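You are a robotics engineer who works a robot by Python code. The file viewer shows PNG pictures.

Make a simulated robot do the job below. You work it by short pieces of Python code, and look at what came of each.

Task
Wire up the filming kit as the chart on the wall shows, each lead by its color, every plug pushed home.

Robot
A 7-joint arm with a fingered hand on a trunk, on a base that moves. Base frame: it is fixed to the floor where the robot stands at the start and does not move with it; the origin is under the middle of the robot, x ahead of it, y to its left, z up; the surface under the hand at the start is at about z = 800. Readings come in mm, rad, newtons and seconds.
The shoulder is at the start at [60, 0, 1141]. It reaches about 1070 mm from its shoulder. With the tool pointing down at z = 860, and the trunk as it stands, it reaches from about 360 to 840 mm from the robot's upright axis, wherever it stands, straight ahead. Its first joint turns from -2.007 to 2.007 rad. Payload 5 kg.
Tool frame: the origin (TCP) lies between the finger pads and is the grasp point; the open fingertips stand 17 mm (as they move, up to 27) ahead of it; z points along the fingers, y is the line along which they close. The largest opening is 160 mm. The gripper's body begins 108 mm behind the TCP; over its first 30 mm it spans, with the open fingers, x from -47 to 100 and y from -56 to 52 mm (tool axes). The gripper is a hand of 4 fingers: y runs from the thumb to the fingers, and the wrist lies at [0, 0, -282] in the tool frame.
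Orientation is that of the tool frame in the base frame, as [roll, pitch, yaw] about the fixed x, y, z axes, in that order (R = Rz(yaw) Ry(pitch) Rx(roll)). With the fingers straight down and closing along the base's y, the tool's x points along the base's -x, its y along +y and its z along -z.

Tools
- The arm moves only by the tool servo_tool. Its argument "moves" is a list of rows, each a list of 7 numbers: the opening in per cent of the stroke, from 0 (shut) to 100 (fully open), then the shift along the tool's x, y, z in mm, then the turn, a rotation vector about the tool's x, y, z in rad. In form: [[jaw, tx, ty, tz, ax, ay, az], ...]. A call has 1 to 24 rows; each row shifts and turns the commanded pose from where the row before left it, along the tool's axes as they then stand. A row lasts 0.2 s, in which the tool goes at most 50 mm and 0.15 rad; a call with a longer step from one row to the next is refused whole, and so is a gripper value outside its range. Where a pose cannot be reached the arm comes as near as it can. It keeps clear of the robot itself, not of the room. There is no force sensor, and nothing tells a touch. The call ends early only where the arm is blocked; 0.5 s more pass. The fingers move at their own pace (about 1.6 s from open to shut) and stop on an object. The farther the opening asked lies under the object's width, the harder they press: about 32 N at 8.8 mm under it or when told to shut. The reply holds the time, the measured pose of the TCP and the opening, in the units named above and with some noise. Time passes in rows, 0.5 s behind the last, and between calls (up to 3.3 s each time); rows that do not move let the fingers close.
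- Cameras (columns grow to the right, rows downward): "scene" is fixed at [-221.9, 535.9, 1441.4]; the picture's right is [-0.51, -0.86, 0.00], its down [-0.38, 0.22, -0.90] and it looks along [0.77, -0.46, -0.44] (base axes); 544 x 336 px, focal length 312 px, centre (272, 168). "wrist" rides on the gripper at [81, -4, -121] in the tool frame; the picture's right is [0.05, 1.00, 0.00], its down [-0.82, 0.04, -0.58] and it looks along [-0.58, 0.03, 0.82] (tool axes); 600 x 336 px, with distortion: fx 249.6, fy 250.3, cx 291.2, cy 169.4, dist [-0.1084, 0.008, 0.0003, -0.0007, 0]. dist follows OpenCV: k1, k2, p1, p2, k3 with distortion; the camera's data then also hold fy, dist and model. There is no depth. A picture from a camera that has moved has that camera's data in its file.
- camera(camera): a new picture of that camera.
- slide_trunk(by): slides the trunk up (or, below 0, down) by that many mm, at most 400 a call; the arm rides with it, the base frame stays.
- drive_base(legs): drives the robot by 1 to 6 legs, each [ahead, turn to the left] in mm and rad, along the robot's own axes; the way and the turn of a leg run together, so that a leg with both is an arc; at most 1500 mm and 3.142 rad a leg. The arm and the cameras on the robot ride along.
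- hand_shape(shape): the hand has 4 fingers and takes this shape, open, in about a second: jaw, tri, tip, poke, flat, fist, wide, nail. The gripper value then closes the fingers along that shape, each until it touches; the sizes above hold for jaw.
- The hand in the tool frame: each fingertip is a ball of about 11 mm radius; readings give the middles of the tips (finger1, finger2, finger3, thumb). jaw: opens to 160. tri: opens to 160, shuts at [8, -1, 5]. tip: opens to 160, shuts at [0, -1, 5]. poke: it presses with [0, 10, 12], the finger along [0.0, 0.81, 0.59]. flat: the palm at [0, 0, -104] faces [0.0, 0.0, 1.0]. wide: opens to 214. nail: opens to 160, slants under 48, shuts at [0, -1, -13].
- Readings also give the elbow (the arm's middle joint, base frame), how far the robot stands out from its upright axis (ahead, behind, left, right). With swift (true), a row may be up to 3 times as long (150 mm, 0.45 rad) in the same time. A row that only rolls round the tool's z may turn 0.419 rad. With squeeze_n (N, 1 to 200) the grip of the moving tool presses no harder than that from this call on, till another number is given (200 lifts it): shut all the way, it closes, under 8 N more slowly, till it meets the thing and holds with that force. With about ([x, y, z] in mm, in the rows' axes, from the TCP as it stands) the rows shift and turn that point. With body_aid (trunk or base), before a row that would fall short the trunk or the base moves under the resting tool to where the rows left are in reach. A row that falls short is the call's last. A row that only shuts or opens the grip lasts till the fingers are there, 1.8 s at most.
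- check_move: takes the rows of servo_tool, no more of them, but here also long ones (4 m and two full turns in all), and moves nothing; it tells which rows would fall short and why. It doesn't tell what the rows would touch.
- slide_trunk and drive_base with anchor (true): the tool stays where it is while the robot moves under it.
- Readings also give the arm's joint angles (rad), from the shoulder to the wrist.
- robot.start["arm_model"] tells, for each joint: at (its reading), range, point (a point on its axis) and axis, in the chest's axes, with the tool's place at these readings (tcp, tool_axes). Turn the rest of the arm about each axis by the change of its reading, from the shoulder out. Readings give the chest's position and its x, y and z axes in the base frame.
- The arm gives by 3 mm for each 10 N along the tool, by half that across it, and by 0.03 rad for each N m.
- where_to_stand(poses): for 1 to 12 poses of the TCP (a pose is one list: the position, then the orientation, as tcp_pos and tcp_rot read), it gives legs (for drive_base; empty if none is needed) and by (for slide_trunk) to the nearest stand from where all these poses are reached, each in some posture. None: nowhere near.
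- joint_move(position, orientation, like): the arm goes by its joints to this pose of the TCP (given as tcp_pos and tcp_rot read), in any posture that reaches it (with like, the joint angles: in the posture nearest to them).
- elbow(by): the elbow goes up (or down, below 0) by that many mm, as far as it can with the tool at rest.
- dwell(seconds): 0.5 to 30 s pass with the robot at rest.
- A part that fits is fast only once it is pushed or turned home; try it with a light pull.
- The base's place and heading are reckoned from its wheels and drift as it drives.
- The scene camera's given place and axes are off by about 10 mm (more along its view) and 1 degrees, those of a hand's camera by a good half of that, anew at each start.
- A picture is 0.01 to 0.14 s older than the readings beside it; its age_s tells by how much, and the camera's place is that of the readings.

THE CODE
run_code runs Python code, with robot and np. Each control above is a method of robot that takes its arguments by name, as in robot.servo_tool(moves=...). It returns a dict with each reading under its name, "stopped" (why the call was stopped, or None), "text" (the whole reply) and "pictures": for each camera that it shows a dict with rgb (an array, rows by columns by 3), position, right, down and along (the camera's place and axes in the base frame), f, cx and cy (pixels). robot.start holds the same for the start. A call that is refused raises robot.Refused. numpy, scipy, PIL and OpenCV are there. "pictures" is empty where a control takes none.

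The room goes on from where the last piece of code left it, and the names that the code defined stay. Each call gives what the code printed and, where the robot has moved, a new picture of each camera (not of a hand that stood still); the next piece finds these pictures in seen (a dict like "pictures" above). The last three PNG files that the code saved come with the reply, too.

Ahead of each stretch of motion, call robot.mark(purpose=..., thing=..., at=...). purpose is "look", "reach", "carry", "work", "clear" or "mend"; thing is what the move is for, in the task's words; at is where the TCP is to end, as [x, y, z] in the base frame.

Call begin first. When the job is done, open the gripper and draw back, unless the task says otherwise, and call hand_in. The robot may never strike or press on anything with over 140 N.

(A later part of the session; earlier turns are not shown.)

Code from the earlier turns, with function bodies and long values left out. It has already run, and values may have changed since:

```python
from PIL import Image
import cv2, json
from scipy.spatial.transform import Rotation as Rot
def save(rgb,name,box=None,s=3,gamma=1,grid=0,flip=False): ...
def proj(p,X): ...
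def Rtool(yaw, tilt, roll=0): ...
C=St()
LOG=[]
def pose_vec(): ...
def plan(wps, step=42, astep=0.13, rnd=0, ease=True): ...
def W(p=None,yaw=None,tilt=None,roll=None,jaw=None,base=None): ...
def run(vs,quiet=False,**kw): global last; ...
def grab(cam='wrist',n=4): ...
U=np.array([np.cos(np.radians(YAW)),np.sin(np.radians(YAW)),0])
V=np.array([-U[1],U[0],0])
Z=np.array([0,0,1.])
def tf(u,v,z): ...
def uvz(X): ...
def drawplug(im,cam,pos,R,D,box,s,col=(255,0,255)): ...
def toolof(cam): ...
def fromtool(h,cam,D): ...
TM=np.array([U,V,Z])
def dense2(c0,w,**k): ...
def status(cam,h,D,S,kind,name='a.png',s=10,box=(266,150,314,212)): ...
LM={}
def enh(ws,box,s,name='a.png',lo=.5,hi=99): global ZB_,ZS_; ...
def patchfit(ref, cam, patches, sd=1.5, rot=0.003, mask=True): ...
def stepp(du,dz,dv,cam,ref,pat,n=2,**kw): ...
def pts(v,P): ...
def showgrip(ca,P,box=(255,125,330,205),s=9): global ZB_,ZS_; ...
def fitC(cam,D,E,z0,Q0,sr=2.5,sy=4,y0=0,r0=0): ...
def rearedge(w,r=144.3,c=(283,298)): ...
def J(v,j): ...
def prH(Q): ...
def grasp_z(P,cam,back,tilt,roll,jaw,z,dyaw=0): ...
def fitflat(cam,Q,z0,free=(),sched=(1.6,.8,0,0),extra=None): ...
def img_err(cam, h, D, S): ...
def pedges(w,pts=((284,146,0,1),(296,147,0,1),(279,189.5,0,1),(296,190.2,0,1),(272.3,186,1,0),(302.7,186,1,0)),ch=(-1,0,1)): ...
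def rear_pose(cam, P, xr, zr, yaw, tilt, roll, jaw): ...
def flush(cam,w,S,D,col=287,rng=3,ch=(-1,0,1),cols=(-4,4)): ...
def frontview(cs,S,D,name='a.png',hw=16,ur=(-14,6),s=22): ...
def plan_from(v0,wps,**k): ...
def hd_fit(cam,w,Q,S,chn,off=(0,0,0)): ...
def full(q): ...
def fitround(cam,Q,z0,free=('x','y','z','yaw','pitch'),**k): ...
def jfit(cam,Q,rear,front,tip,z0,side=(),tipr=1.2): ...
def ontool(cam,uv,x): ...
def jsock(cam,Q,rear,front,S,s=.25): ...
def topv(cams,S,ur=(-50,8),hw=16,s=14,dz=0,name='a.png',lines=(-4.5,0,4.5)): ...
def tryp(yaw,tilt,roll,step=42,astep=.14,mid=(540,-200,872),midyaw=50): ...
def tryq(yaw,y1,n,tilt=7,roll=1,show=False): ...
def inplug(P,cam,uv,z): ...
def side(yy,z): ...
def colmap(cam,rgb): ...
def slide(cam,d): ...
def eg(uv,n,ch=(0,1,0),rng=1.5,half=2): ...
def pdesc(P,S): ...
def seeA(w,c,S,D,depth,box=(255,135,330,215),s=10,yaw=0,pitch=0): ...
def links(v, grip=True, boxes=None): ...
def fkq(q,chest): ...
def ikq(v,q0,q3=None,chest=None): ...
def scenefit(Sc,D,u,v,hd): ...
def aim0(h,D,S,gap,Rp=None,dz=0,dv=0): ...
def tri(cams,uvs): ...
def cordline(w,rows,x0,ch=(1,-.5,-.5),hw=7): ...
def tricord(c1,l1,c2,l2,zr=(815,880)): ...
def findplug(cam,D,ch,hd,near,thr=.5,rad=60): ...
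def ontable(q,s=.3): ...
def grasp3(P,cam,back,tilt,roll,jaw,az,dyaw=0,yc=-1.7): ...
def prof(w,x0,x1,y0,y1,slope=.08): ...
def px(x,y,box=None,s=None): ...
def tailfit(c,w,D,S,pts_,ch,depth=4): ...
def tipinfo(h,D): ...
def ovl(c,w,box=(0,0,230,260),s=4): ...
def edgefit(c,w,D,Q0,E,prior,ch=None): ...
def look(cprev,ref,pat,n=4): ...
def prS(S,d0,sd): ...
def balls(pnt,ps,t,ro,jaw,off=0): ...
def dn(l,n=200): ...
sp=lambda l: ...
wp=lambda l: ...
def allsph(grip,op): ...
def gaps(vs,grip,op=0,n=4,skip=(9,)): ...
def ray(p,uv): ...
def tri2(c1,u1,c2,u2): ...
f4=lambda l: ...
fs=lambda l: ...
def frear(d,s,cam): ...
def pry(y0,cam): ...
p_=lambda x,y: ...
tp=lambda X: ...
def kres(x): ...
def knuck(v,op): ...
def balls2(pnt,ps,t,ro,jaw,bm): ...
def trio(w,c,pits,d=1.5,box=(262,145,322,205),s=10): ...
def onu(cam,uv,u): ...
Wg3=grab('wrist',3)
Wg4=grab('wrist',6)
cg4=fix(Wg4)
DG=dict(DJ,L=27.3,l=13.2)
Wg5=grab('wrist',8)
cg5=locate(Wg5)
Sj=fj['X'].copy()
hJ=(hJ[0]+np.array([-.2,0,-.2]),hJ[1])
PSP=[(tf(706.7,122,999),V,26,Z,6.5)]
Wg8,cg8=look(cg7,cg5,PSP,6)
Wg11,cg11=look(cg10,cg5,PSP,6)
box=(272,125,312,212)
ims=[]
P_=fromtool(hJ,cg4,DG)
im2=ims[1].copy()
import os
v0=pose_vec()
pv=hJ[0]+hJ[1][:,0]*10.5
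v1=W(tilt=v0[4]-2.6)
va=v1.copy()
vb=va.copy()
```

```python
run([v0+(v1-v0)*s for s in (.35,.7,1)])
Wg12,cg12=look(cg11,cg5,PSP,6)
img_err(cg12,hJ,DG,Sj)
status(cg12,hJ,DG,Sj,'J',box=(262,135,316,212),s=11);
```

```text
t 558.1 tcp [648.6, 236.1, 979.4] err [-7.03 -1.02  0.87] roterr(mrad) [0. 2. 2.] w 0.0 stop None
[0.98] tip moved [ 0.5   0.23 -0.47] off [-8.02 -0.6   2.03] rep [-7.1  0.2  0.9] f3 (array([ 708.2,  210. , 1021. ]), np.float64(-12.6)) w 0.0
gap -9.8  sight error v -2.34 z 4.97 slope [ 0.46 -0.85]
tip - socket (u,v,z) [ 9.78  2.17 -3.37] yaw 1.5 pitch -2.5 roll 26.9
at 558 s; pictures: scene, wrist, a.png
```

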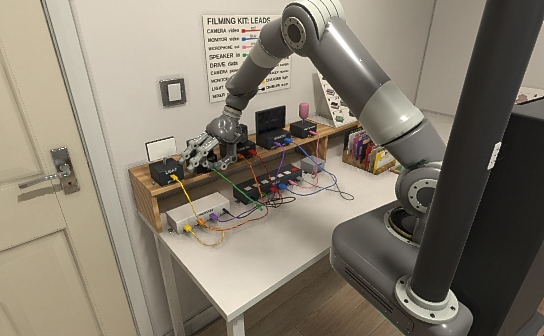

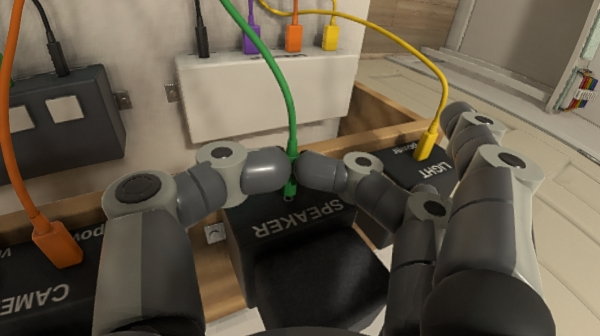

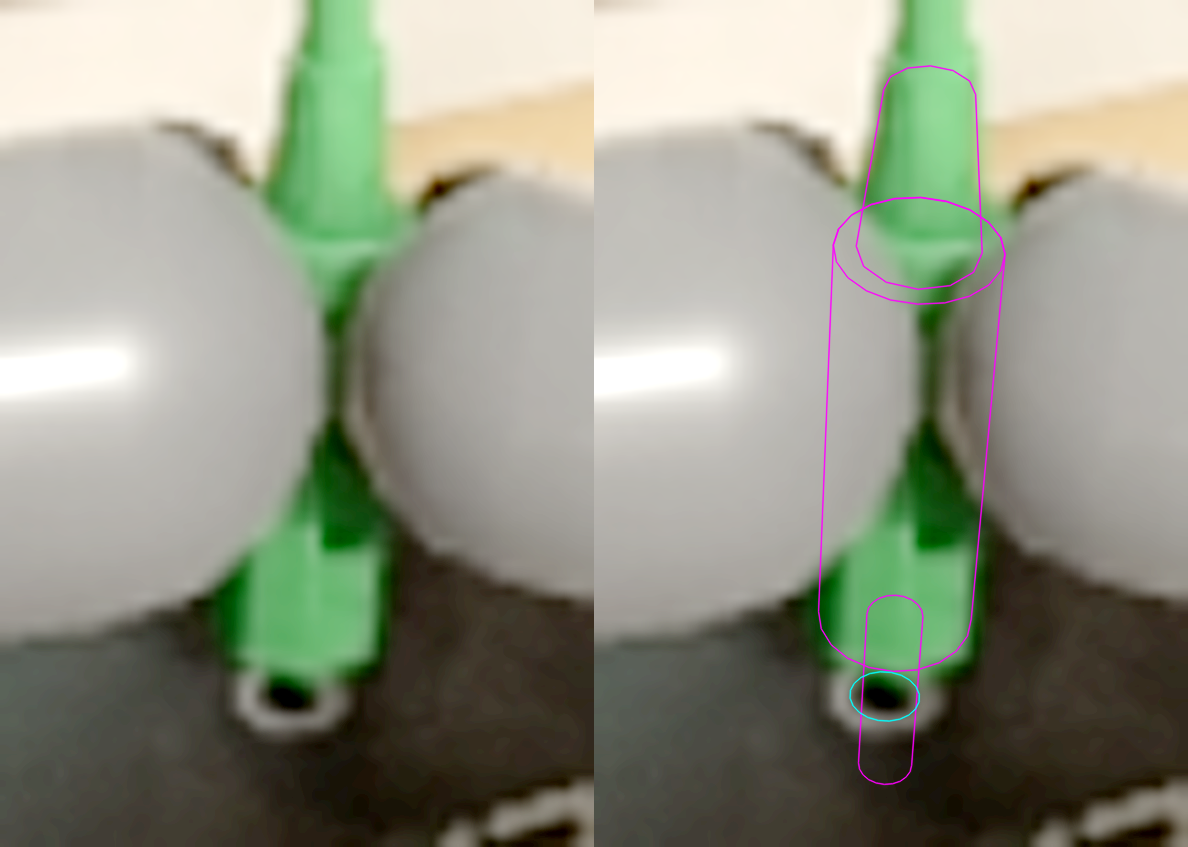

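```python
prev=None
for i,(v,r) in enumerate(LOG):
    if r.get('tcp_pos') is None: continue
    a=uvz(v[:3]);e=uvz(np.array(r['tcp_pos'])-v[:3])
    if a[0]>600 and e[0]<-1.8:
        print(('\n' if prev!=i-1 else '')+str(i),'cmd',np.round(a,1),np.round([(v[3]-9.5+180)%360-180,v[4],v[5]],0),'err',np.round(e,1),'u %.1f z %.1f'%(a[0]+e[0],a[2]+e[2]),r['gripper_width']);prev=i
for i in range(36,47): v,r=LOG[i];print(i,uvz(v[:3]),np.round(v[3:],1),uvz(np.array(r['tcp_pos'])),r['gripper_width'])
print({k:uvz(LM[k]['X']) for k in ('mic','speaker','light','campow','camvid','monpow','monvid','mixspk','mixmic')})
```

```text
.  1.] err [-5.4 -0.5  0.8] u 691.9 z 987.4 1.0
56 cmd [699.9 249.1 986.6] [-0. 23.  1.] err [-7.7 -0.5  0.7] u 692.1 z 987.3 1.0

68 cmd [ 628.9 -259.6  824. ] [ 9. 10.  1.] err [-2.4 -0.6  2.2] u 626.5 z 826.2 4.8
69 cmd [ 631.9 -259.2  824. ] [ 9. 10.  1.] err [-3.9 -2.   2.7] u 628.0 z 826.7 4.8
70 cmd [ 633.9 -258.8  824. ] [ 9. 10.  1.] err [-5.4 -1.2  1.4] u 628.5 z 825.4 4.8

81 cmd [ 615.2 -250.8  808.7] [ 5. 10.  8.] err [-3.1  0.1 -1. ] u 612.1 z 807.7 0.0
82 cmd [ 619.7 -251.8  812.9] [ 5. 10.  8.] err [-4.8 -0.6 -0.4] u 614.9 z 812.5 0.0
83 cmd [ 625.7 -251.8  812.9] [ 5. 10.  8.] err [-5.3 -1.7  0.5] u 620.4 z 813.4 0.0
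84 cmd [ 628.2 -252.2  812.9] [ 5. 10.  8.] err [-8.3 -2.2  1.4] u 619.9 z 814.3 0.0

103 cmd [ 628.8 -210.7  821.7] [7. 6. 1.] err [-3.3 -0.1  0.1] u 625.6 z 821.8 0.7

107 cmd [ 623.  -207.7  821.1] [6. 9. 1.] err [-3.5 -1.7 -0. ] u 619.4 z 821.1 0.1
108 cmd [ 628.5 -207.7  821.1] [6. 9. 1.] err [-4.9 -0.7 -0. ] u 623.6 z 821.1 0.1
109 cmd [ 631.  -207.7  821.1] [6. 9. 1.] err [-7.3 -1.2 -0.2] u 623.7 z 820.9 0.1

116 cmd [ 630.6 -390.6  826.8] [ 4. 23. 11.] err [-3.1 -1.5 -1.8] u 627.5 z 825.0 3.5

123 cmd [ 641.7 -388.9  827.2] [-8. 23.  6.] err [-2.   1.1  0.3] u 639.8 z 827.5 1.1
124 cmd [ 646.2 -388.9  827.4] [-8. 23.  6.] err [-6.1  0.8  0.3] u 640.1 z 827.7 0.7
125 cmd [ 647.3 -389.8  827.4] [-4. 23.  3.] err [-4.5  1.9  1.9] u 642.8 z 829.3 0.2
126 cmd [ 650.5 -389.8  826.4] [-4. 23.  3.] err [-3.1 -0.3  1.6] u 647.4 z 828.0 0.1

134 cmd [ 631.9 -388.8  825. ] [-5. 10.  4.] err [-1.8  0.5  0.2] u 630.1 z 825.2 2.3
135 cmd [ 635.4 -389.2  826.3] [-5. 10.  4.] err [-3.4 -0.7  1.3] u 632.0 z 827.6 0.8
136 cmd [ 639.8 -390.   826.3] [-3. 10.  4.] err [-3.7 -0.6  0.9] u 636.1 z 827.2 0.6

152 cmd [ 634.9 -389.4  827.4] [-3. 21.  5.] err [-2.6 -0.2 -0.3] u 632.3 z 827.1 1.2
153 cmd [ 639.8 -389.7  827.2] [-2. 21.  5.] err [-6.6 -1.2  1.9] u 633.3 z 829.1 0.8
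154 cmd [ 643.6 -389.7  827. ] [-2. 21.  5.] err [-6.3 -0.4  0.2] u 637.4 z 827.2 0.8
155 cmd [ 645.8 -389.7  827. ] [-2. 21.  5.] err [-5.4 -1.1  1.3] u 640.4 z 828.3 0.8

170 cmd [ 627.4 -164.1  826.6] [7. 6. 2.] err [-4.9  0.2  1.1] u 622.5 z 827.7 7.3
171 cmd [ 630.1 -163.   826.3] [6. 6. 2.] err [-4.6 -0.   1.9] u 625.5 z 828.2 7.5

175 cmd [ 622.  -161.6  821. ] [6. 8. 1.] err [-6.8 -2.2  0.1] u 615.2 z 821.1 0.0
176 cmd [ 626.8 -161.4  821. ] [6. 8. 1.] err [-8.2 -2.7 -0.4] u 618.6 z 820.6 0.0
177 cmd [ 626.8 -160.9  824. ] [4. 8. 1.] err [-8.  -1.5  0.4] u 618.8 z 824.4 0.0
178 cmd [ 627.6 -160.6  825.4] [4. 8. 1.] err [-7.4 -1.  -0.3] u 620.2 z 825.1 0.0

187 cmd [ 622.3 -118.2  827.4] [ 6.  3. -3.] err [-3.3  2.  -0.3] u 619.0 z 827.1 8.2

189 cmd [ 629.8 -116.   827.4] [ 6.  3. -3.] err [-5.2  0.6  1.6] u 624.6 z 829.0 7.8

193 cmd [ 625.1 -113.5  824.8] [4. 8. 0.] err [-6.9 -1.2  0.8] u 618.2 z 825.6 0.2
194 cmd [ 628.7 -112.9  825. ] [4. 8. 0.] err [-10.3  -1.5   0.4] u 618.5 z 825.4 0.2
195 cmd [ 628.  -110.7  825. ] [3. 8. 0.] err [-9.3 -2.5  0.4] u 618.7 z 825.4 0.2

204 cmd [631.5 -66.  822.3] [ 5.  6. -1.] err [-2.  -1.3 -0. ] u 629.5 z 822.3 0.0
205 cmd [640.8 -64.8 822.3] [ 3.  6. -1.] err [-4.2  0.2  1.2] u 636.7 z 823.5 0.0
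206 cmd [641.6 -62.6 822. ] [ 2.  6. -1.] err [-5.2 -1.6  1.7] u 636.4 z 823.7 0.0

210 cmd [626.8 -63.6 821.2] [ 2.  6. -0.] err [-5.6 -0.4 -0.1] u 621.2 z 821.1 0.0
211 cmd [628.8 -63.6 821.2] [ 2.  6. -0.] err [-7.5 -0.3 -0.2] u 621.3 z 821.0 0.0

221 cmd [630.8 -18.9 822.9] [ 7.  7. -0.] err [-5.  -0.9  0.8] u 625.8 z 823.7 0.0

225 cmd [628.1 -16.6 821. ] [ 5.  7. -0.] err [-7.1 -0.1  0.5] u 621.1 z 821.5 0.0
226 cmd [628.7 -16.6 824.2] [ 5.  7. -0.] err [-8.3  0.8  0.7] u 620.4 z 824.9 0.0
227 cmd [629.5 -16.6 825. ] [ 5.  7. -0.] err [-9.   0.6  0.1] u 620.5 z 825.1 0.0

238 cmd [636.1 108.2 822.4] [ 0.  9. 27.] err [-6.4  0.   0.7] u 629.7 z 823.1 0.2
239 cmd [638.6 108.2 822.4] [ 0.  9. 27.] err [-8.8  0.1  0.7] u 629.8 z 823.1 0.2

252 cmd [633.3 151.3 825.1] [ 8. 21.  4.] err [-5.8 -0.8  0.7] u 627.4 z 825.8 4.5

256 cmd [632.4 148.6 826.8] [ 7. 21.  4.] err [-5.2  0.7 -1. ] u 627.2 z 825.8 4.6
257 cmd [635.8 149.3 826.9] [ 7. 21.  4.] err [-5.6  1.3  0.9] u 630.3 z 827.8 4.6
258 cmd [637.2 149.5 826.7] [ 7. 21.  4.] err [-6.4  1.1  0.9] u 630.8 z 827.6 4.6

265 cmd [619.  153.6 820. ] [ 2. 25.  0.] err [-2.3 -0.5 -0.1] u 616.7 z 819.9 5.0
266 cmd [626.  154.8 821.3] [ 2. 25.  0.] err [-4.8 -1.  -0.2] u 621.2 z 821.1 5.9
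267 cmd [631.5 154.8 821.6] [ 2. 25.  0.] err [-7.9 -1.3  0.7] u 623.6 z 822.3 6.0
268 cmd [632.7 155.2 820.4] [ 2. 25.  0.] err [-7.5 -1.2  0.2] u 625.2 z 820.6 6.8

286 cmd [677.5 -54.1 985.2] [ 1. 15. -1.] err [-2.8  0.6  1.1] u 674.7 z 986.3 8.8
287 cmd [684.5 -53.8 985.3] [ 1. 15. -1.] err [-5.2  0.7  0.1] u 679.4 z 985.4 8.2

289 cmd [678.2 -52.5 981. ] [ 1. 22.  0.] err [-6.   1.4 -0.2] u 672.2 z 980.8 6.6
290 cmd [679.2 -55.1 983.4] [ 1. 22.  0.] err [-6.1  1.3 -0.3] u 673.0 z 983.1 6.7

301 cmd [ 688.1 -177.   986. ] [13. 24. -0.] err [-5.6 -2.6 -0.1] u 682.5 z 985.9 0.9
302 cmd [ 689.6 -172.9  985.6] [12. 24. -0.] err [-2.4 -4.1  1.7] u 687.2 z 987.3 0.3

305 cmd [ 671.8 -166.8  973.9] [ 1. 12. 29.] err [-3.4  0.9  1.6] u 668.4 z 975.5 0.1
306 cmd [ 675.6 -166.5  971.1] [ 1. 12. 29.] err [-4.1  0.2 -0.1] u 671.5 z 971.0 0.1
307 cmd [ 677.6 -167.1  970.5] [ 1. 12. 29.] err [-5.5  1.8  0.7] u 672.0 z 971.2 0.1

314 cmd [ 675.8 -233.6  985.7] [ 6. 17. -1.] err [-2.4 -0.6  0.4] u 673.4 z 986.1 10.2
315 cmd [ 682.7 -231.7  986.6] [ 6. 17. -1.] err [-3.8 -1.2  0.6] u 679.0 z 987.2 9.0

317 cmd [ 678.3 -229.6  981.7] [ 2. 22.  2.] err [-8.2 -1.2  0.7] u 670.1 z 982.4 6.8

334 cmd [630.6 202.1 825.5] [ 0. 19. -0.] err [-2.5  1.2  3.1] u 628.1 z 828.6 5.4
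335 cmd [638.1 202.3 825.1] [ 0. 19. -0.] err [-4.5 -0.1  2.1] u 633.6 z 827.2 4.7
336 cmd [641.6 202.3 824.8] [ 0. 19. -0.] err [-6.6  0.5  2.1] u 635.0 z 826.9 4.7
337 cmd [643.1 202.3 823.8] [ 0. 19. -0.] err [-4.9  0.2  3.2] u 638.2 z 827.0 4.2

348 cmd [687.2  -5.4 985.7] [ 9. 26. -0.] err [-2.8  1.1  0.8] u 684.4 z 986.5 2.3

353 cmd [678.7  -2.  969.2] [ 7. 45. -9.] err [-5.2  0.2 -1.8] u 673.4 z 967.4 0.1
354 cmd [676.7  -1.5 976.2] [ 7. 45. -9.] err [-5.3 -0.9 -1.5] u 671.4 z 974.7 0.1
355 cmd [682.7  -1.5 978. ] [ 7. 45. -9.] err [-5.3 -0.8 -1.2] u 677.4 z 976.8 0.1
356 cmd [685.9  -0.8 978.1] [ 7. 45. -9.] err [-8.2 -1.8 -1.6] u 677.7 z 976.5 0.1

367 cmd [685.  126.  978.3] [-0.  6. 27.] err [-7.1  0.9  0.4] u 677.9 z 978.7 0.0
368 cmd [685.8 125.4 979.6] [-0.  6. 27.] err [-7.8  1.4 -0.6] u 678.0 z 979.0 0.0
369 cmd [685.8 126.4 977.1] [-0.  6. 27.] err [-7.   0.7  1.1] u 678.8 z 978.2 0.0
370 cmd [685.8 125.7 978.5] [-0.  3. 27.] err [-7.1  0.2  0.9] u 678.7 z 979.4 0.0
36 [ 675.86 -370.42  983.63] [ 9.4  7.1 19.9  0. ] [ 678.69 -370.29  983.6 ] 0.0
37 [ 680.06 -370.17  983.83] [ 9.4  7.1 19.9  0. ] [ 680.35 -370.07  984.4 ] 0.0
38 [ 687.56 -370.17  983.68] [ 9.4  7.1 19.9  0. ] [ 686.88 -369.84  985.5 ] 0.0
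39 [ 694.06 -369.87  983.38] [ 9.4  7.1 19.9  0. ] [ 692.35 -371.06  984.2 ] 0.0
40 [ 696.06 -369.87  983.28] [ 9.4  7.1 19.9  0. ] [ 692.99 -370.86  985.7 ] 0.0
41 [ 697.86 -369.87  983.18] [ 9.4  7.1 19.9  0. ] [ 695.1 -370.4  985.6] 0.0
42 [ 691.86 -369.87  983.48] [ 9.4  7.1 19.9  0. ] [ 695.12 -370.31  985.3 ] 0.0
43 [ 693.16 -369.87  983.48] [ 9.4  7.1 19.9 13.5] [ 693.67 -370.47  984.8 ] 5.7
44 [ 693.16 -369.87  983.48] [ 9.4  7.1 19.9 13.5] [ 693.7  -370.27  984.8 ] 21.6
45 [ 503.  -170.   843.5] [-85.   28.    6.   13.5] [ 503.13 -170.68  843.2 ] 22.0
46 [ 504.25 -171.79  804.1 ] [-85.4  28.    6.   13.5] [ 503.36 -171.13  805.3 ] 22.0
{'mic': array([ 706.7, -371.8,  983.6]), 'speaker': array([706.7, 122. , 983.6]), 'light': array([706.7, 246. , 983.6]), 'campow': array([706.53,  -1.86, 983.33]), 'camvid': array([706.49, -53.81, 983.33]), 'monpow': array([ 706.41, -174.49,  983.34]), 'monvid': array([ 706.7, -227. ,  983.6]), 'mixspk': array([656.03, -66.51, 823.81]), 'mixmic': array([ 655.93, -209.8 ,  823.8 ])}
at 558 s; pictures: none, as the robot has not moved
```

```python
p=C.p+U*4+Z*0.2
run(plan([W(p)],step=2,ease=False))
Wg13,cg13=look(cg12,cg5,PSP,6)
img_err(cg13,hJ,DG,Sj)
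status(cg13,hJ,DG,Sj,'J',box=(262,130,316,212),s=11);
```

```text
t 558.9 tcp [651.8, 236.3, 981.5] err [-7.78 -1.48  2.77] roterr(mrad) [-2.  6.  6.] w 0.0 stop None
[0.98] tip moved [ 1.36 -0.06  0.19] off [-10.67  -0.8    2.05] rep [-7.9 -0.2  2.8] f3 (array([ 709.3,  210. , 1021.1]), np.float64(-13.7)) w 0.0
gap -11.1  sight error v -3.06 z 6.36 slope [ 0.46 -0.86]
tip - socket (u,v,z) [11.14  2.11 -3.18] yaw 1.8 pitch -2.5 roll 26.8
at 559 s; pictures: scene, wrist, a.png
```

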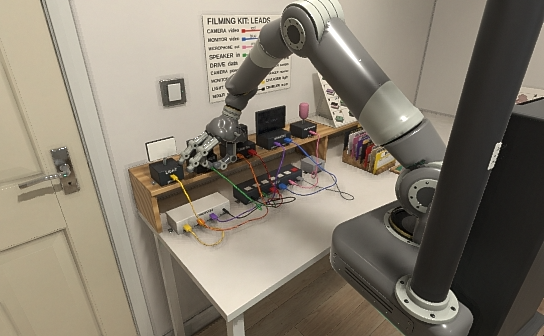

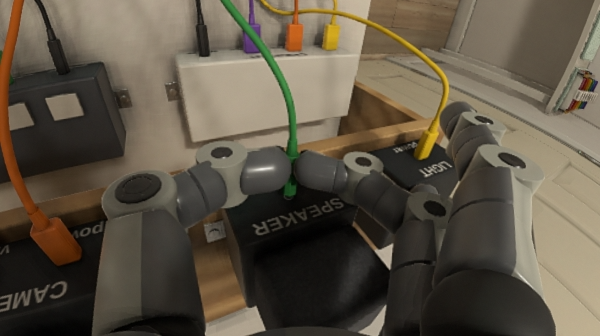

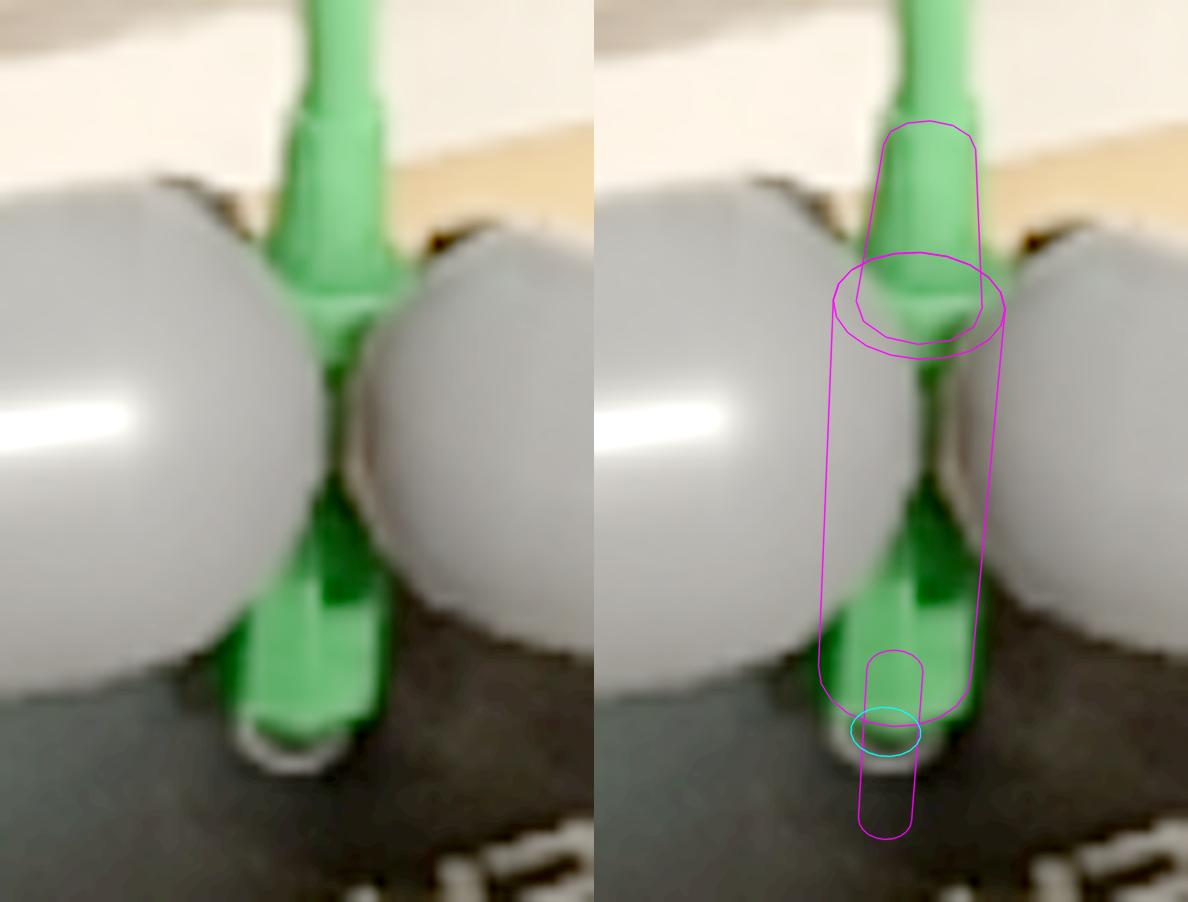

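```python
for i,c in ((366,cg8),(369,cg11),(370,cg12),(371,cg13)):
    v=LOG[i][0];pt,Rt=toolof(c);print(i,np.round(Rot.from_matrix(Rtool(*v[3:6]).T@Rt).as_rotvec()*1000,1),uvz(pt),LOG[i][1]['chest position'],LOG[i][1]['chest axes'][0],LOG[i][1]['fingertips'][2])
pt,Rt=toolof(cg13);v0=pose_vec()
for dt in (0,1.3):
  for dr in (-3,0,3):
    v1=W(tilt=v0[4]+dt,roll=v0[5]+dr);v1[:3]=pt+(Rtool(*v0[3:6])-Rtool(*v1[3:6]))@(pv-[0,0,2.5]);v2=v1.copy();v2[:3]+=U*5
    print(dt,dr,gaps([v1],'nail',0,2),gaps([v2],'nail',0,2))
enh([Wg13],(230,190,520,336),5)
```

```text
366 [-5.5 -2.   3. ] [670.99 125.05 980.27] [-1.3, 0.4, 1140.4] [1.0, 0.0, 0.0] [-29.6, 93.7, 3.6]
369 [-4.7  1.1 -0.1] [677.3  125.61 979.37] [-1.6, -1.3, 1141.2] [1.0, -0.0001, 0.0016] [-29.5, 94.3, 3.8]
370 [-0.1  3.2  1.1] [677.75 125.06 980.56] [-1.6, -1.4, 1141.2] [1.0, 0.0, 0.0016] [-29.5, 94.3, 3.8]
371 [ 1.7  5.7 -1.9] [679.11 124.86 980.78] [-1.8, -1.3, 1141.2] [1.0, 0.0001, 0.0017] [-29.5, 94.3, 3.8]
0 -3 [(-2, 'f3', 8), (4, 'f3k2', 26)] [(-2, 'f3', 8), (2, 'f3k2', 26)]
0 0 [(2, 'f3', 8), (3, 'f3k2', 26)] [(1, 'f3k2', 26), (2, 'f3', 8)]
0 3 [(3, 'f3k2', 26), (7, 'f3', 8)] [(1, 'f3k2', 26), (5, 'palm', 28)]
1.3 -3 [(-2, 'f3', 8), (5, 'f3k2', 26)] [(-2, 'f3', 8), (3, 'f3k2', 26)]
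1.3 0 [(2, 'f3', 8), (4, 'f3k2', 26)] [(1, 'f3k2', 26), (2, 'f3', 8)]
1.3 3 [(3, 'f3k2', 26), (7, 'f3', 8)] [(1, 'f3k2', 26), (7, 'f3', 8)]
at 559 s; pictures: a.png
```

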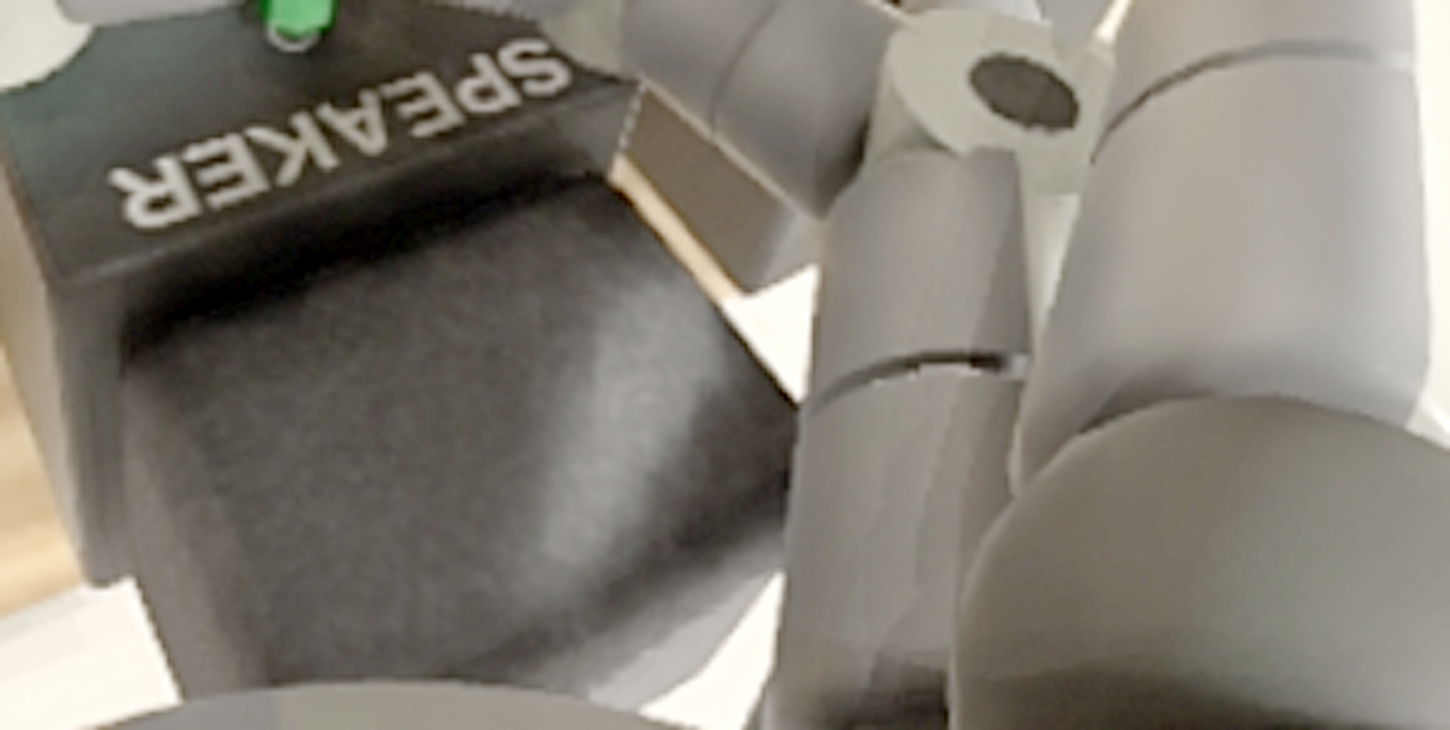

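```python
p=C.p-U*8.4
robot.mark(purpose='mend',thing='green lead: stiff jack in SPEAKER in, let it settle and take it from behind',at=[float(x) for x in tf(667,125,979.3)])
run([W(C.p-U*4.2),W(p),W(p,jaw=6.5)])
Wg14,cg14=look(cg13,cg5,PSP,8)
box=(262,125,320,212)
seeA(Wg14,cg14,Sj,DG,8.5,box,10)
```

```text
t 560.3 tcp [652.2, 236.8, 979.8] err [0.91 0.4  1.07] roterr(mrad) [ 1.  1. -1.] w 10.0 stop None
[0.97] tip moved [ 1.09 -0.59 -0.77] off [-1.17 -1.17  1.15] rep [1.  0.2 1.1] f3 (array([ 710.7,  209.4, 1020.4]), np.float64(-15.1)) w 10.0
at 560 s; pictures: scene, wrist, a.png
```

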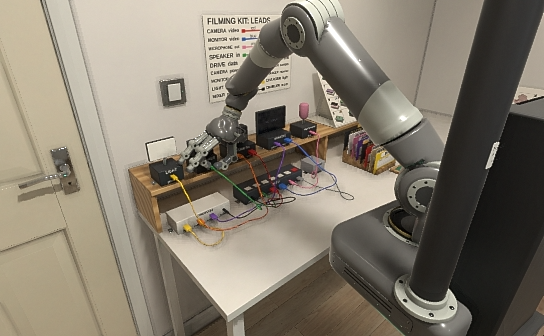

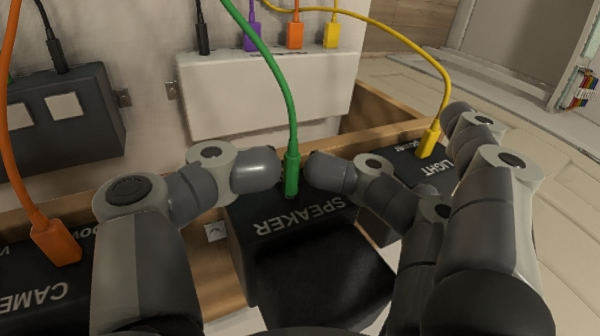

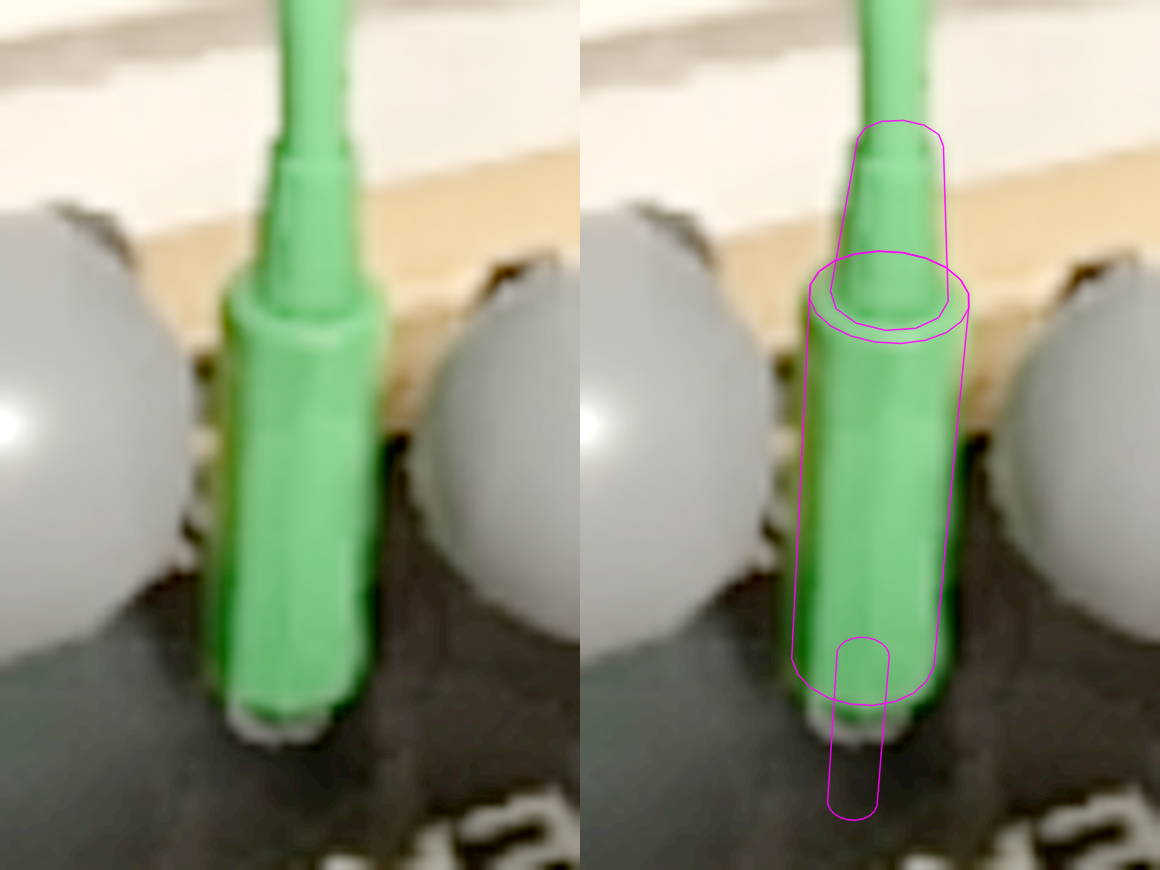

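```python
p=tf(665,125.2,980.0)
run(plan([W(p,tilt=6)],step=8,ease=False))
Wg15,cg15=look(cg14,cg5,PSP,8)
print(uvz(toolof(cg15)[0]))
box=(262,140,320,225)
seeA(Wg15,cg15,Sj,DG,9.2,box,10)
```

```text
t 561.5 tcp [635.4, 234.0, 982.6] err [0.18 0.76 2.6 ] roterr(mrad) [ 1. -1. -1.] w 10.4 stop None
[0.99] tip moved [-16.65  -0.54   3.89] off [-1.37 -0.17  1.86] rep [0.3 0.7 2.6] f3 (array([ 693. ,  227.4, 1053.5]), np.float64(2.6)) w 10.4
[663.63 125.03 981.86]
at 562 s; pictures: scene, wrist, a.png
```

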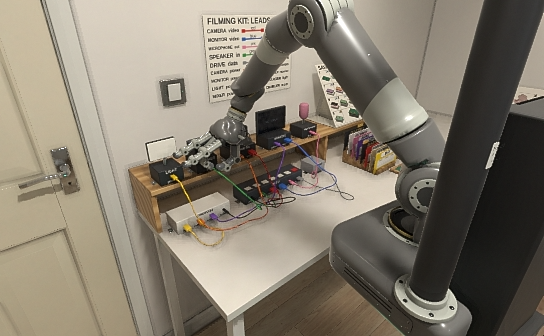

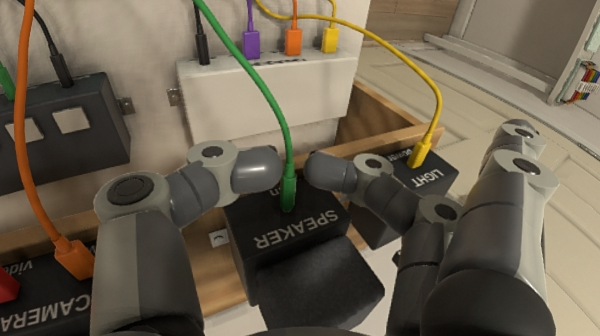

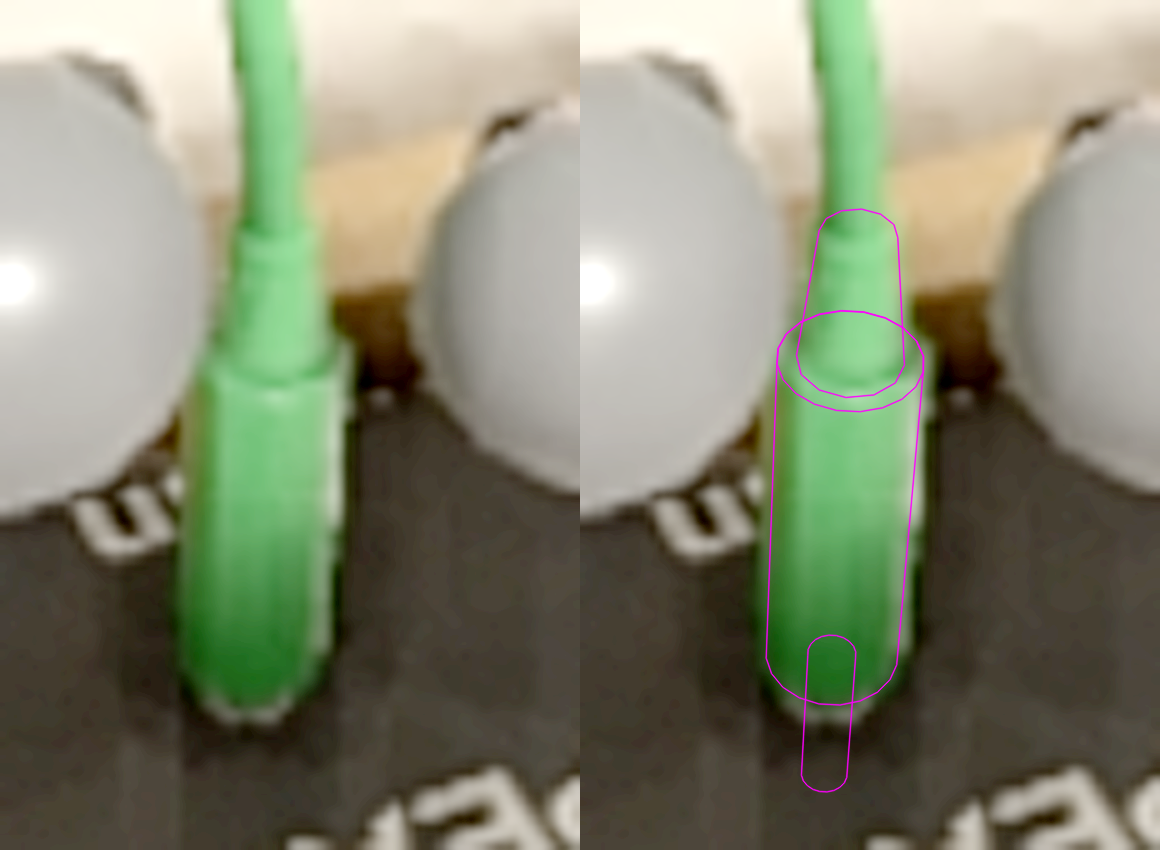

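```python
p0=C.p-V*0.8-Z*0.4
p=tf(678,124.6,979.6)
robot.mark(purpose='work',thing='green lead: push jack home in SPEAKER in',at=[float(x) for x in tf(672.5,124.6,981)])
run([W(p0,jaw=6.5),W(p0,jaw=0)],quiet=True)
Wg16,cg16=look(cg15,cg5,PSP,6)
print(uvz(toolof(cg16)[0]))
seeA(Wg16,cg16,Sj,DG,9.2,box,10)
```

```text
[0.99] tip moved [-0.63 -0.91 -1.01] off [-1.99 -0.28  1.28] rep [-0.8  1.3  0.6] f3 (array([ 693.1,  226.1, 1050. ]), np.float64(2.5)) w 0.0
[663.01 124.12 980.88]
at 563 s; pictures: scene, wrist, a.png
```

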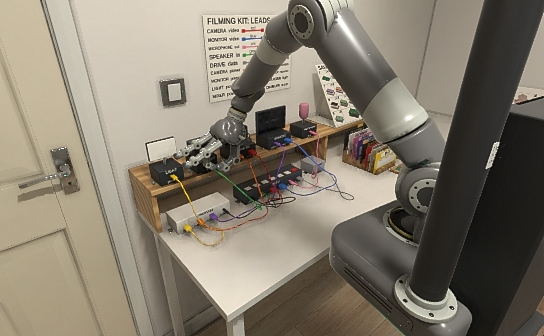

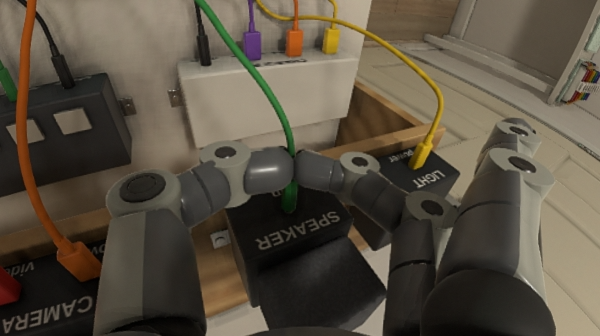

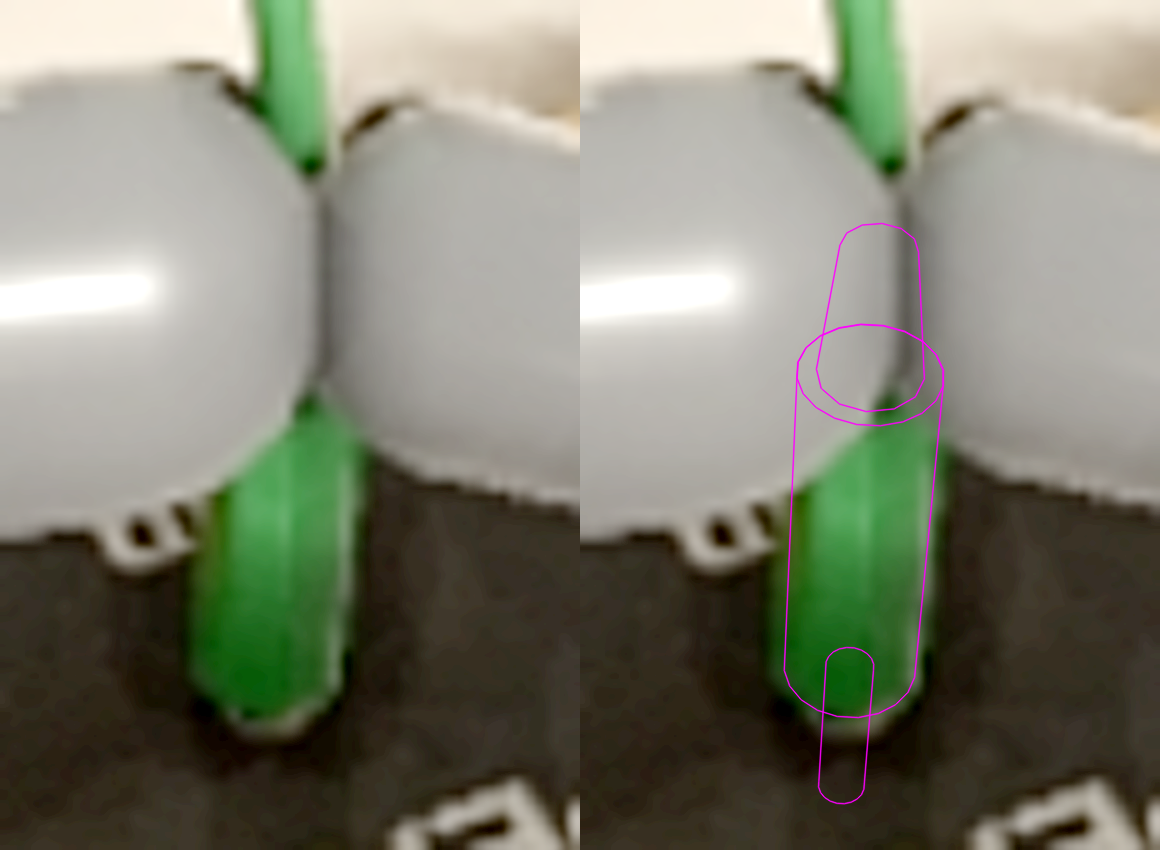

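```python
p=tf(679,124.5,979.7)
run(plan([W(p)],step=5,ease=False))
Wg17,cg17=look(cg16,cg5,PSP,8)
print(uvz(toolof(cg17)[0]))
seeA(Wg17,cg17,Sj,DG,13.2,box,10)
```

```text
t 563.7 tcp [637.1, 234.7, 978.5] err [-12.04  -0.16  -1.2 ] roterr(mrad) [-1.  8.  5.] w 0.0 stop None
[0.98] tip moved [ 4.14  1.29 -1.27] off [-11.88   0.62   0.2 ] rep [-11.9   1.8  -1.2] f3 (array([ 697.8,  219.3, 1033.2]), np.float64(-2.2)) w 0.0
[667.12 125.12 979.9 ]
at 564 s; pictures: scene, wrist, a.png
```

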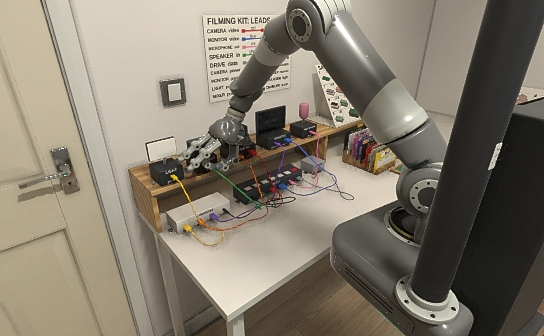

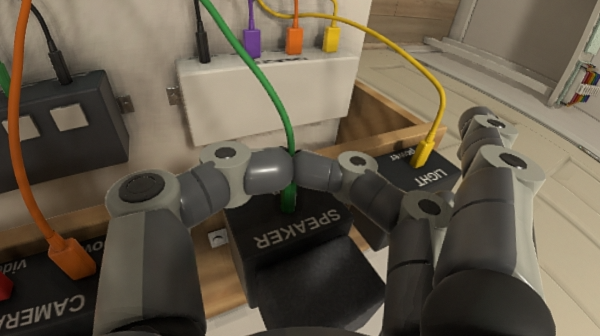

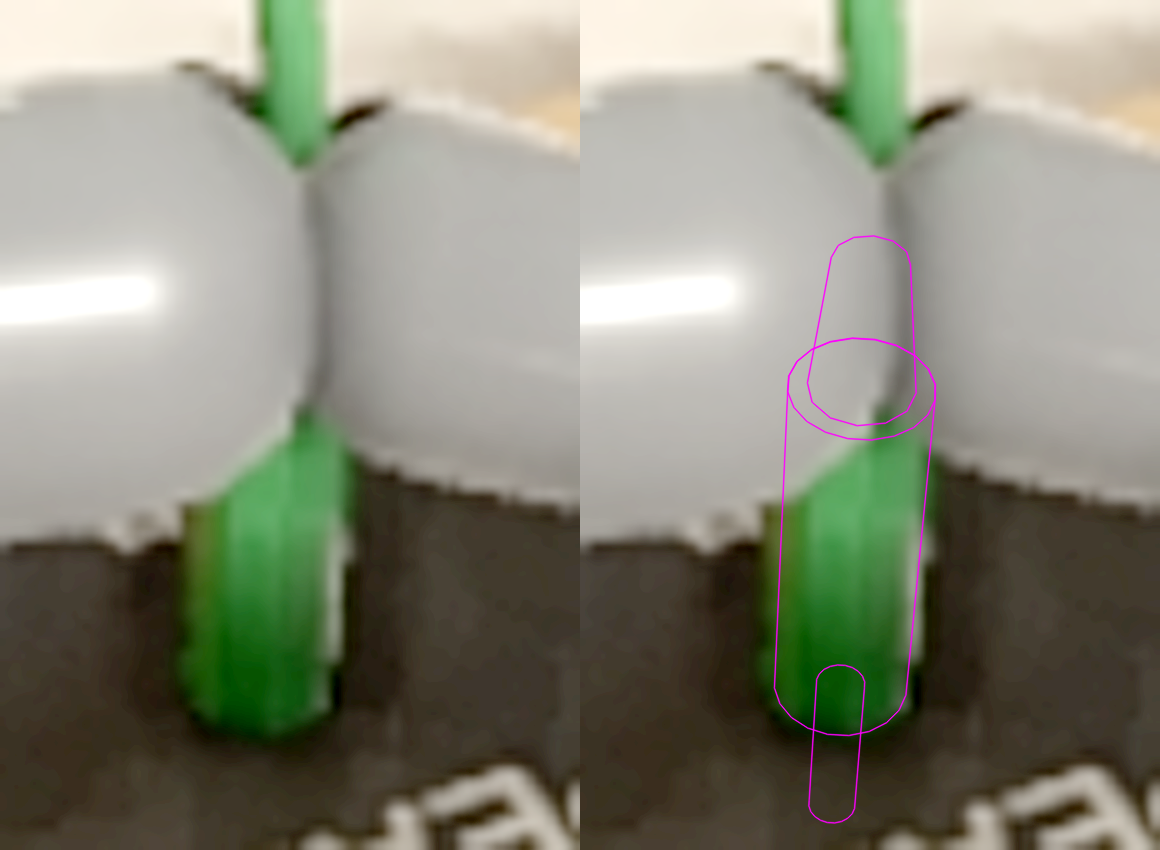

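```python
w=grab('wrist',16);c=patchfit(cg5,dense2(cg17,w),PSP,mask=False,rot=.001,sd=.8)
flush(c,w,Sj,dict(DG,H=9.4),ch=(-.5,1,-.5),cols=(0,))
def prof(w,c,dv=0):
    # green-ness along the body's top line (as the camera sees it), against the gap to the face
    up=c['position']-Sj;up-=U*(up@U);up/=np.linalg.norm(up)
    g=np.arange(-4,9,.5);P=np.array([proj(c,Sj+up*4.5-U*x) for x in g]);im=w['rgb'].astype(np.float32)
    s=cv2.remap(im,P[:,:1].astype(np.float32),P[:,1:].astype(np.float32),cv2.INTER_CUBIC)[:,0]
    return g,s
for nm,(w_,c_) in dict(now=(w,c),before=(Wg16,cg16),b15=(Wg15,cg15)).items():
    g,s=prof(w_,c_);print(nm);print(' G  ',dict(zip(g.tolist(),np.round(s[:,1]).astype(int).tolist())));print(' G-R',np.round(s[:,1]-s[:,0]).astype(int).tolist())
seeA(w,c,Sj,DG,13.2,(270,190,310,222),20)
```

```text
body to face [0.12]
now
 G   {-4.0: 13, -3.5: 13, -3.0: 13, -2.5: 12, -2.0: 11, -1.5: 10, -1.0: 9, -0.5: 9, 0.0: 10, 0.5: 13, 1.0: 15, 1.5: 17, 2.0: 19, 2.5: 20, 3.0: 21, 3.5: 22, 4.0: 22, 4.5: 23, 5.0: 23, 5.5: 23, 6.0: 23, 6.5: 24, 7.0: 24, 7.5: 25, 8.0: 26, 8.5: 27}
 G-R [-2, -2, -1, -1, -1, 0, 1, 3, 5, 8, 10, 12, 14, 15, 16, 17, 17, 17, 17, 17, 18, 18, 18, 19, 19, 19]
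before
 G   {-4.0: 13, -3.5: 13, -3.0: 13, -2.5: 13, -2.0: 13, -1.5: 13, -1.0: 12, -0.5: 10, 0.0: 9, 0.5: 8, 1.0: 9, 1.5: 12, 2.0: 15, 2.5: 20, 3.0: 23, 3.5: 24, 4.0: 23, 4.5: 24, 5.0: 25, 5.5: 27, 6.0: 27, 6.5: 28, 7.0: 29, 7.5: 29, 8.0: 29, 8.5: 29}
 G-R [-2, -2, -2, -2, -2, -2, -2, -2, -2, -2, -2, -2, -1, 0, 2, 5, 8, 12, 15, 17, 19, 20, 20, 21, 21, 21]
b15
 G   {-4.0: 14, -3.5: 14, -3.0: 14, -2.5: 13, -2.0: 13, -1.5: 12, -1.0: 11, -0.5: 10, 0.0: 9, 0.5: 7, 1.0: 7, 1.5: 8, 2.0: 12, 2.5: 19, 3.0: 24, 3.5: 25, 4.0: 24, 4.5: 26, 5.0: 27, 5.5: 28, 6.0: 29, 6.5: 30, 7.0: 30, 7.5: 31, 8.0: 32, 8.5: 33}
 G-R [-2, -2, -2, -2, -1, -1, -1, -1, -1, -1, -1, -1, 0, 1, 3, 6, 9, 12, 15, 18, 19, 21, 21, 22, 22, 22]
at 564 s; pictures: a.png
```

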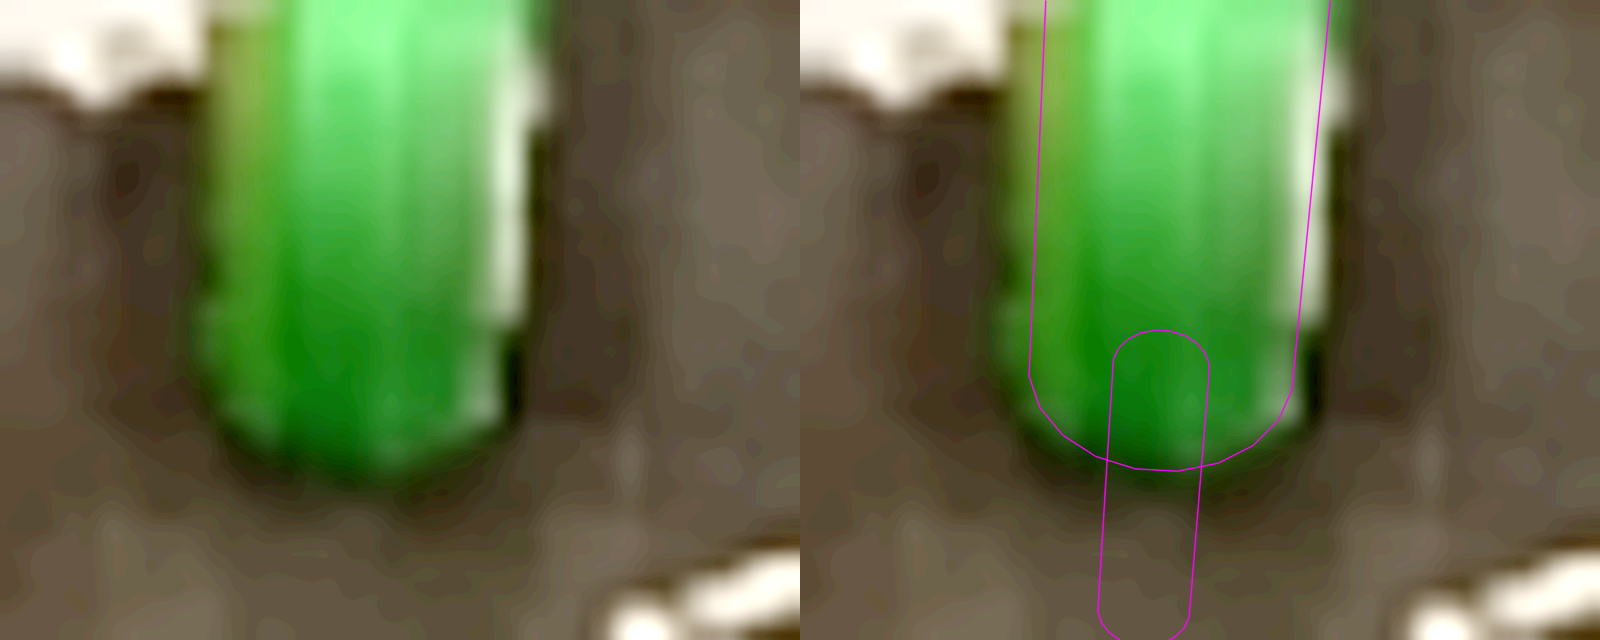

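```python
run([W(C.p+V*0.9-Z*1.6+U*0.3)])
Wg18,cg18=look(cg17,cg5,PSP,12)
print(uvz(toolof(cg18)[0]))
flush(cg18,Wg18,Sj,dict(DG,H=9.4),ch=(-.5,1,-.5),cols=(0,))
g,s=prof(Wg18,cg18);print(dict(zip(g.tolist(),np.round(s[:,1]-s[:,0]).astype(int).tolist())))
```

```text
t 564.4 tcp [637.1, 234.7, 978.1] err [-12.19  -1.1    0.  ] roterr(mrad) [-1.  6.  5.] w 0.0 stop None
[0.98] tip moved [ 0.03 -0.02 -0.27] off [-12.14  -0.27   1.46] rep [-12.2   0.9   0. ] f3 (array([ 698.2,  215.2, 1026.4]), np.float64(-2.6)) w 0.0
[667.16 125.13 979.56]
body to face [0.28]
{-4.0: -2, -3.5: -2, -3.0: -2, -2.5: -2, -2.0: -1, -1.5: -1, -1.0: 0, -0.5: 2, 0.0: 4, 0.5: 7, 1.0: 9, 1.5: 12, 2.0: 13, 2.5: 15, 3.0: 16, 3.5: 17, 4.0: 17, 4.5: 17, 5.0: 17, 5.5: 17, 6.0: 18, 6.5: 18, 7.0: 18, 7.5: 18, 8.0: 19, 8.5: 19}
at 564 s; pictures: scene, wrist
```

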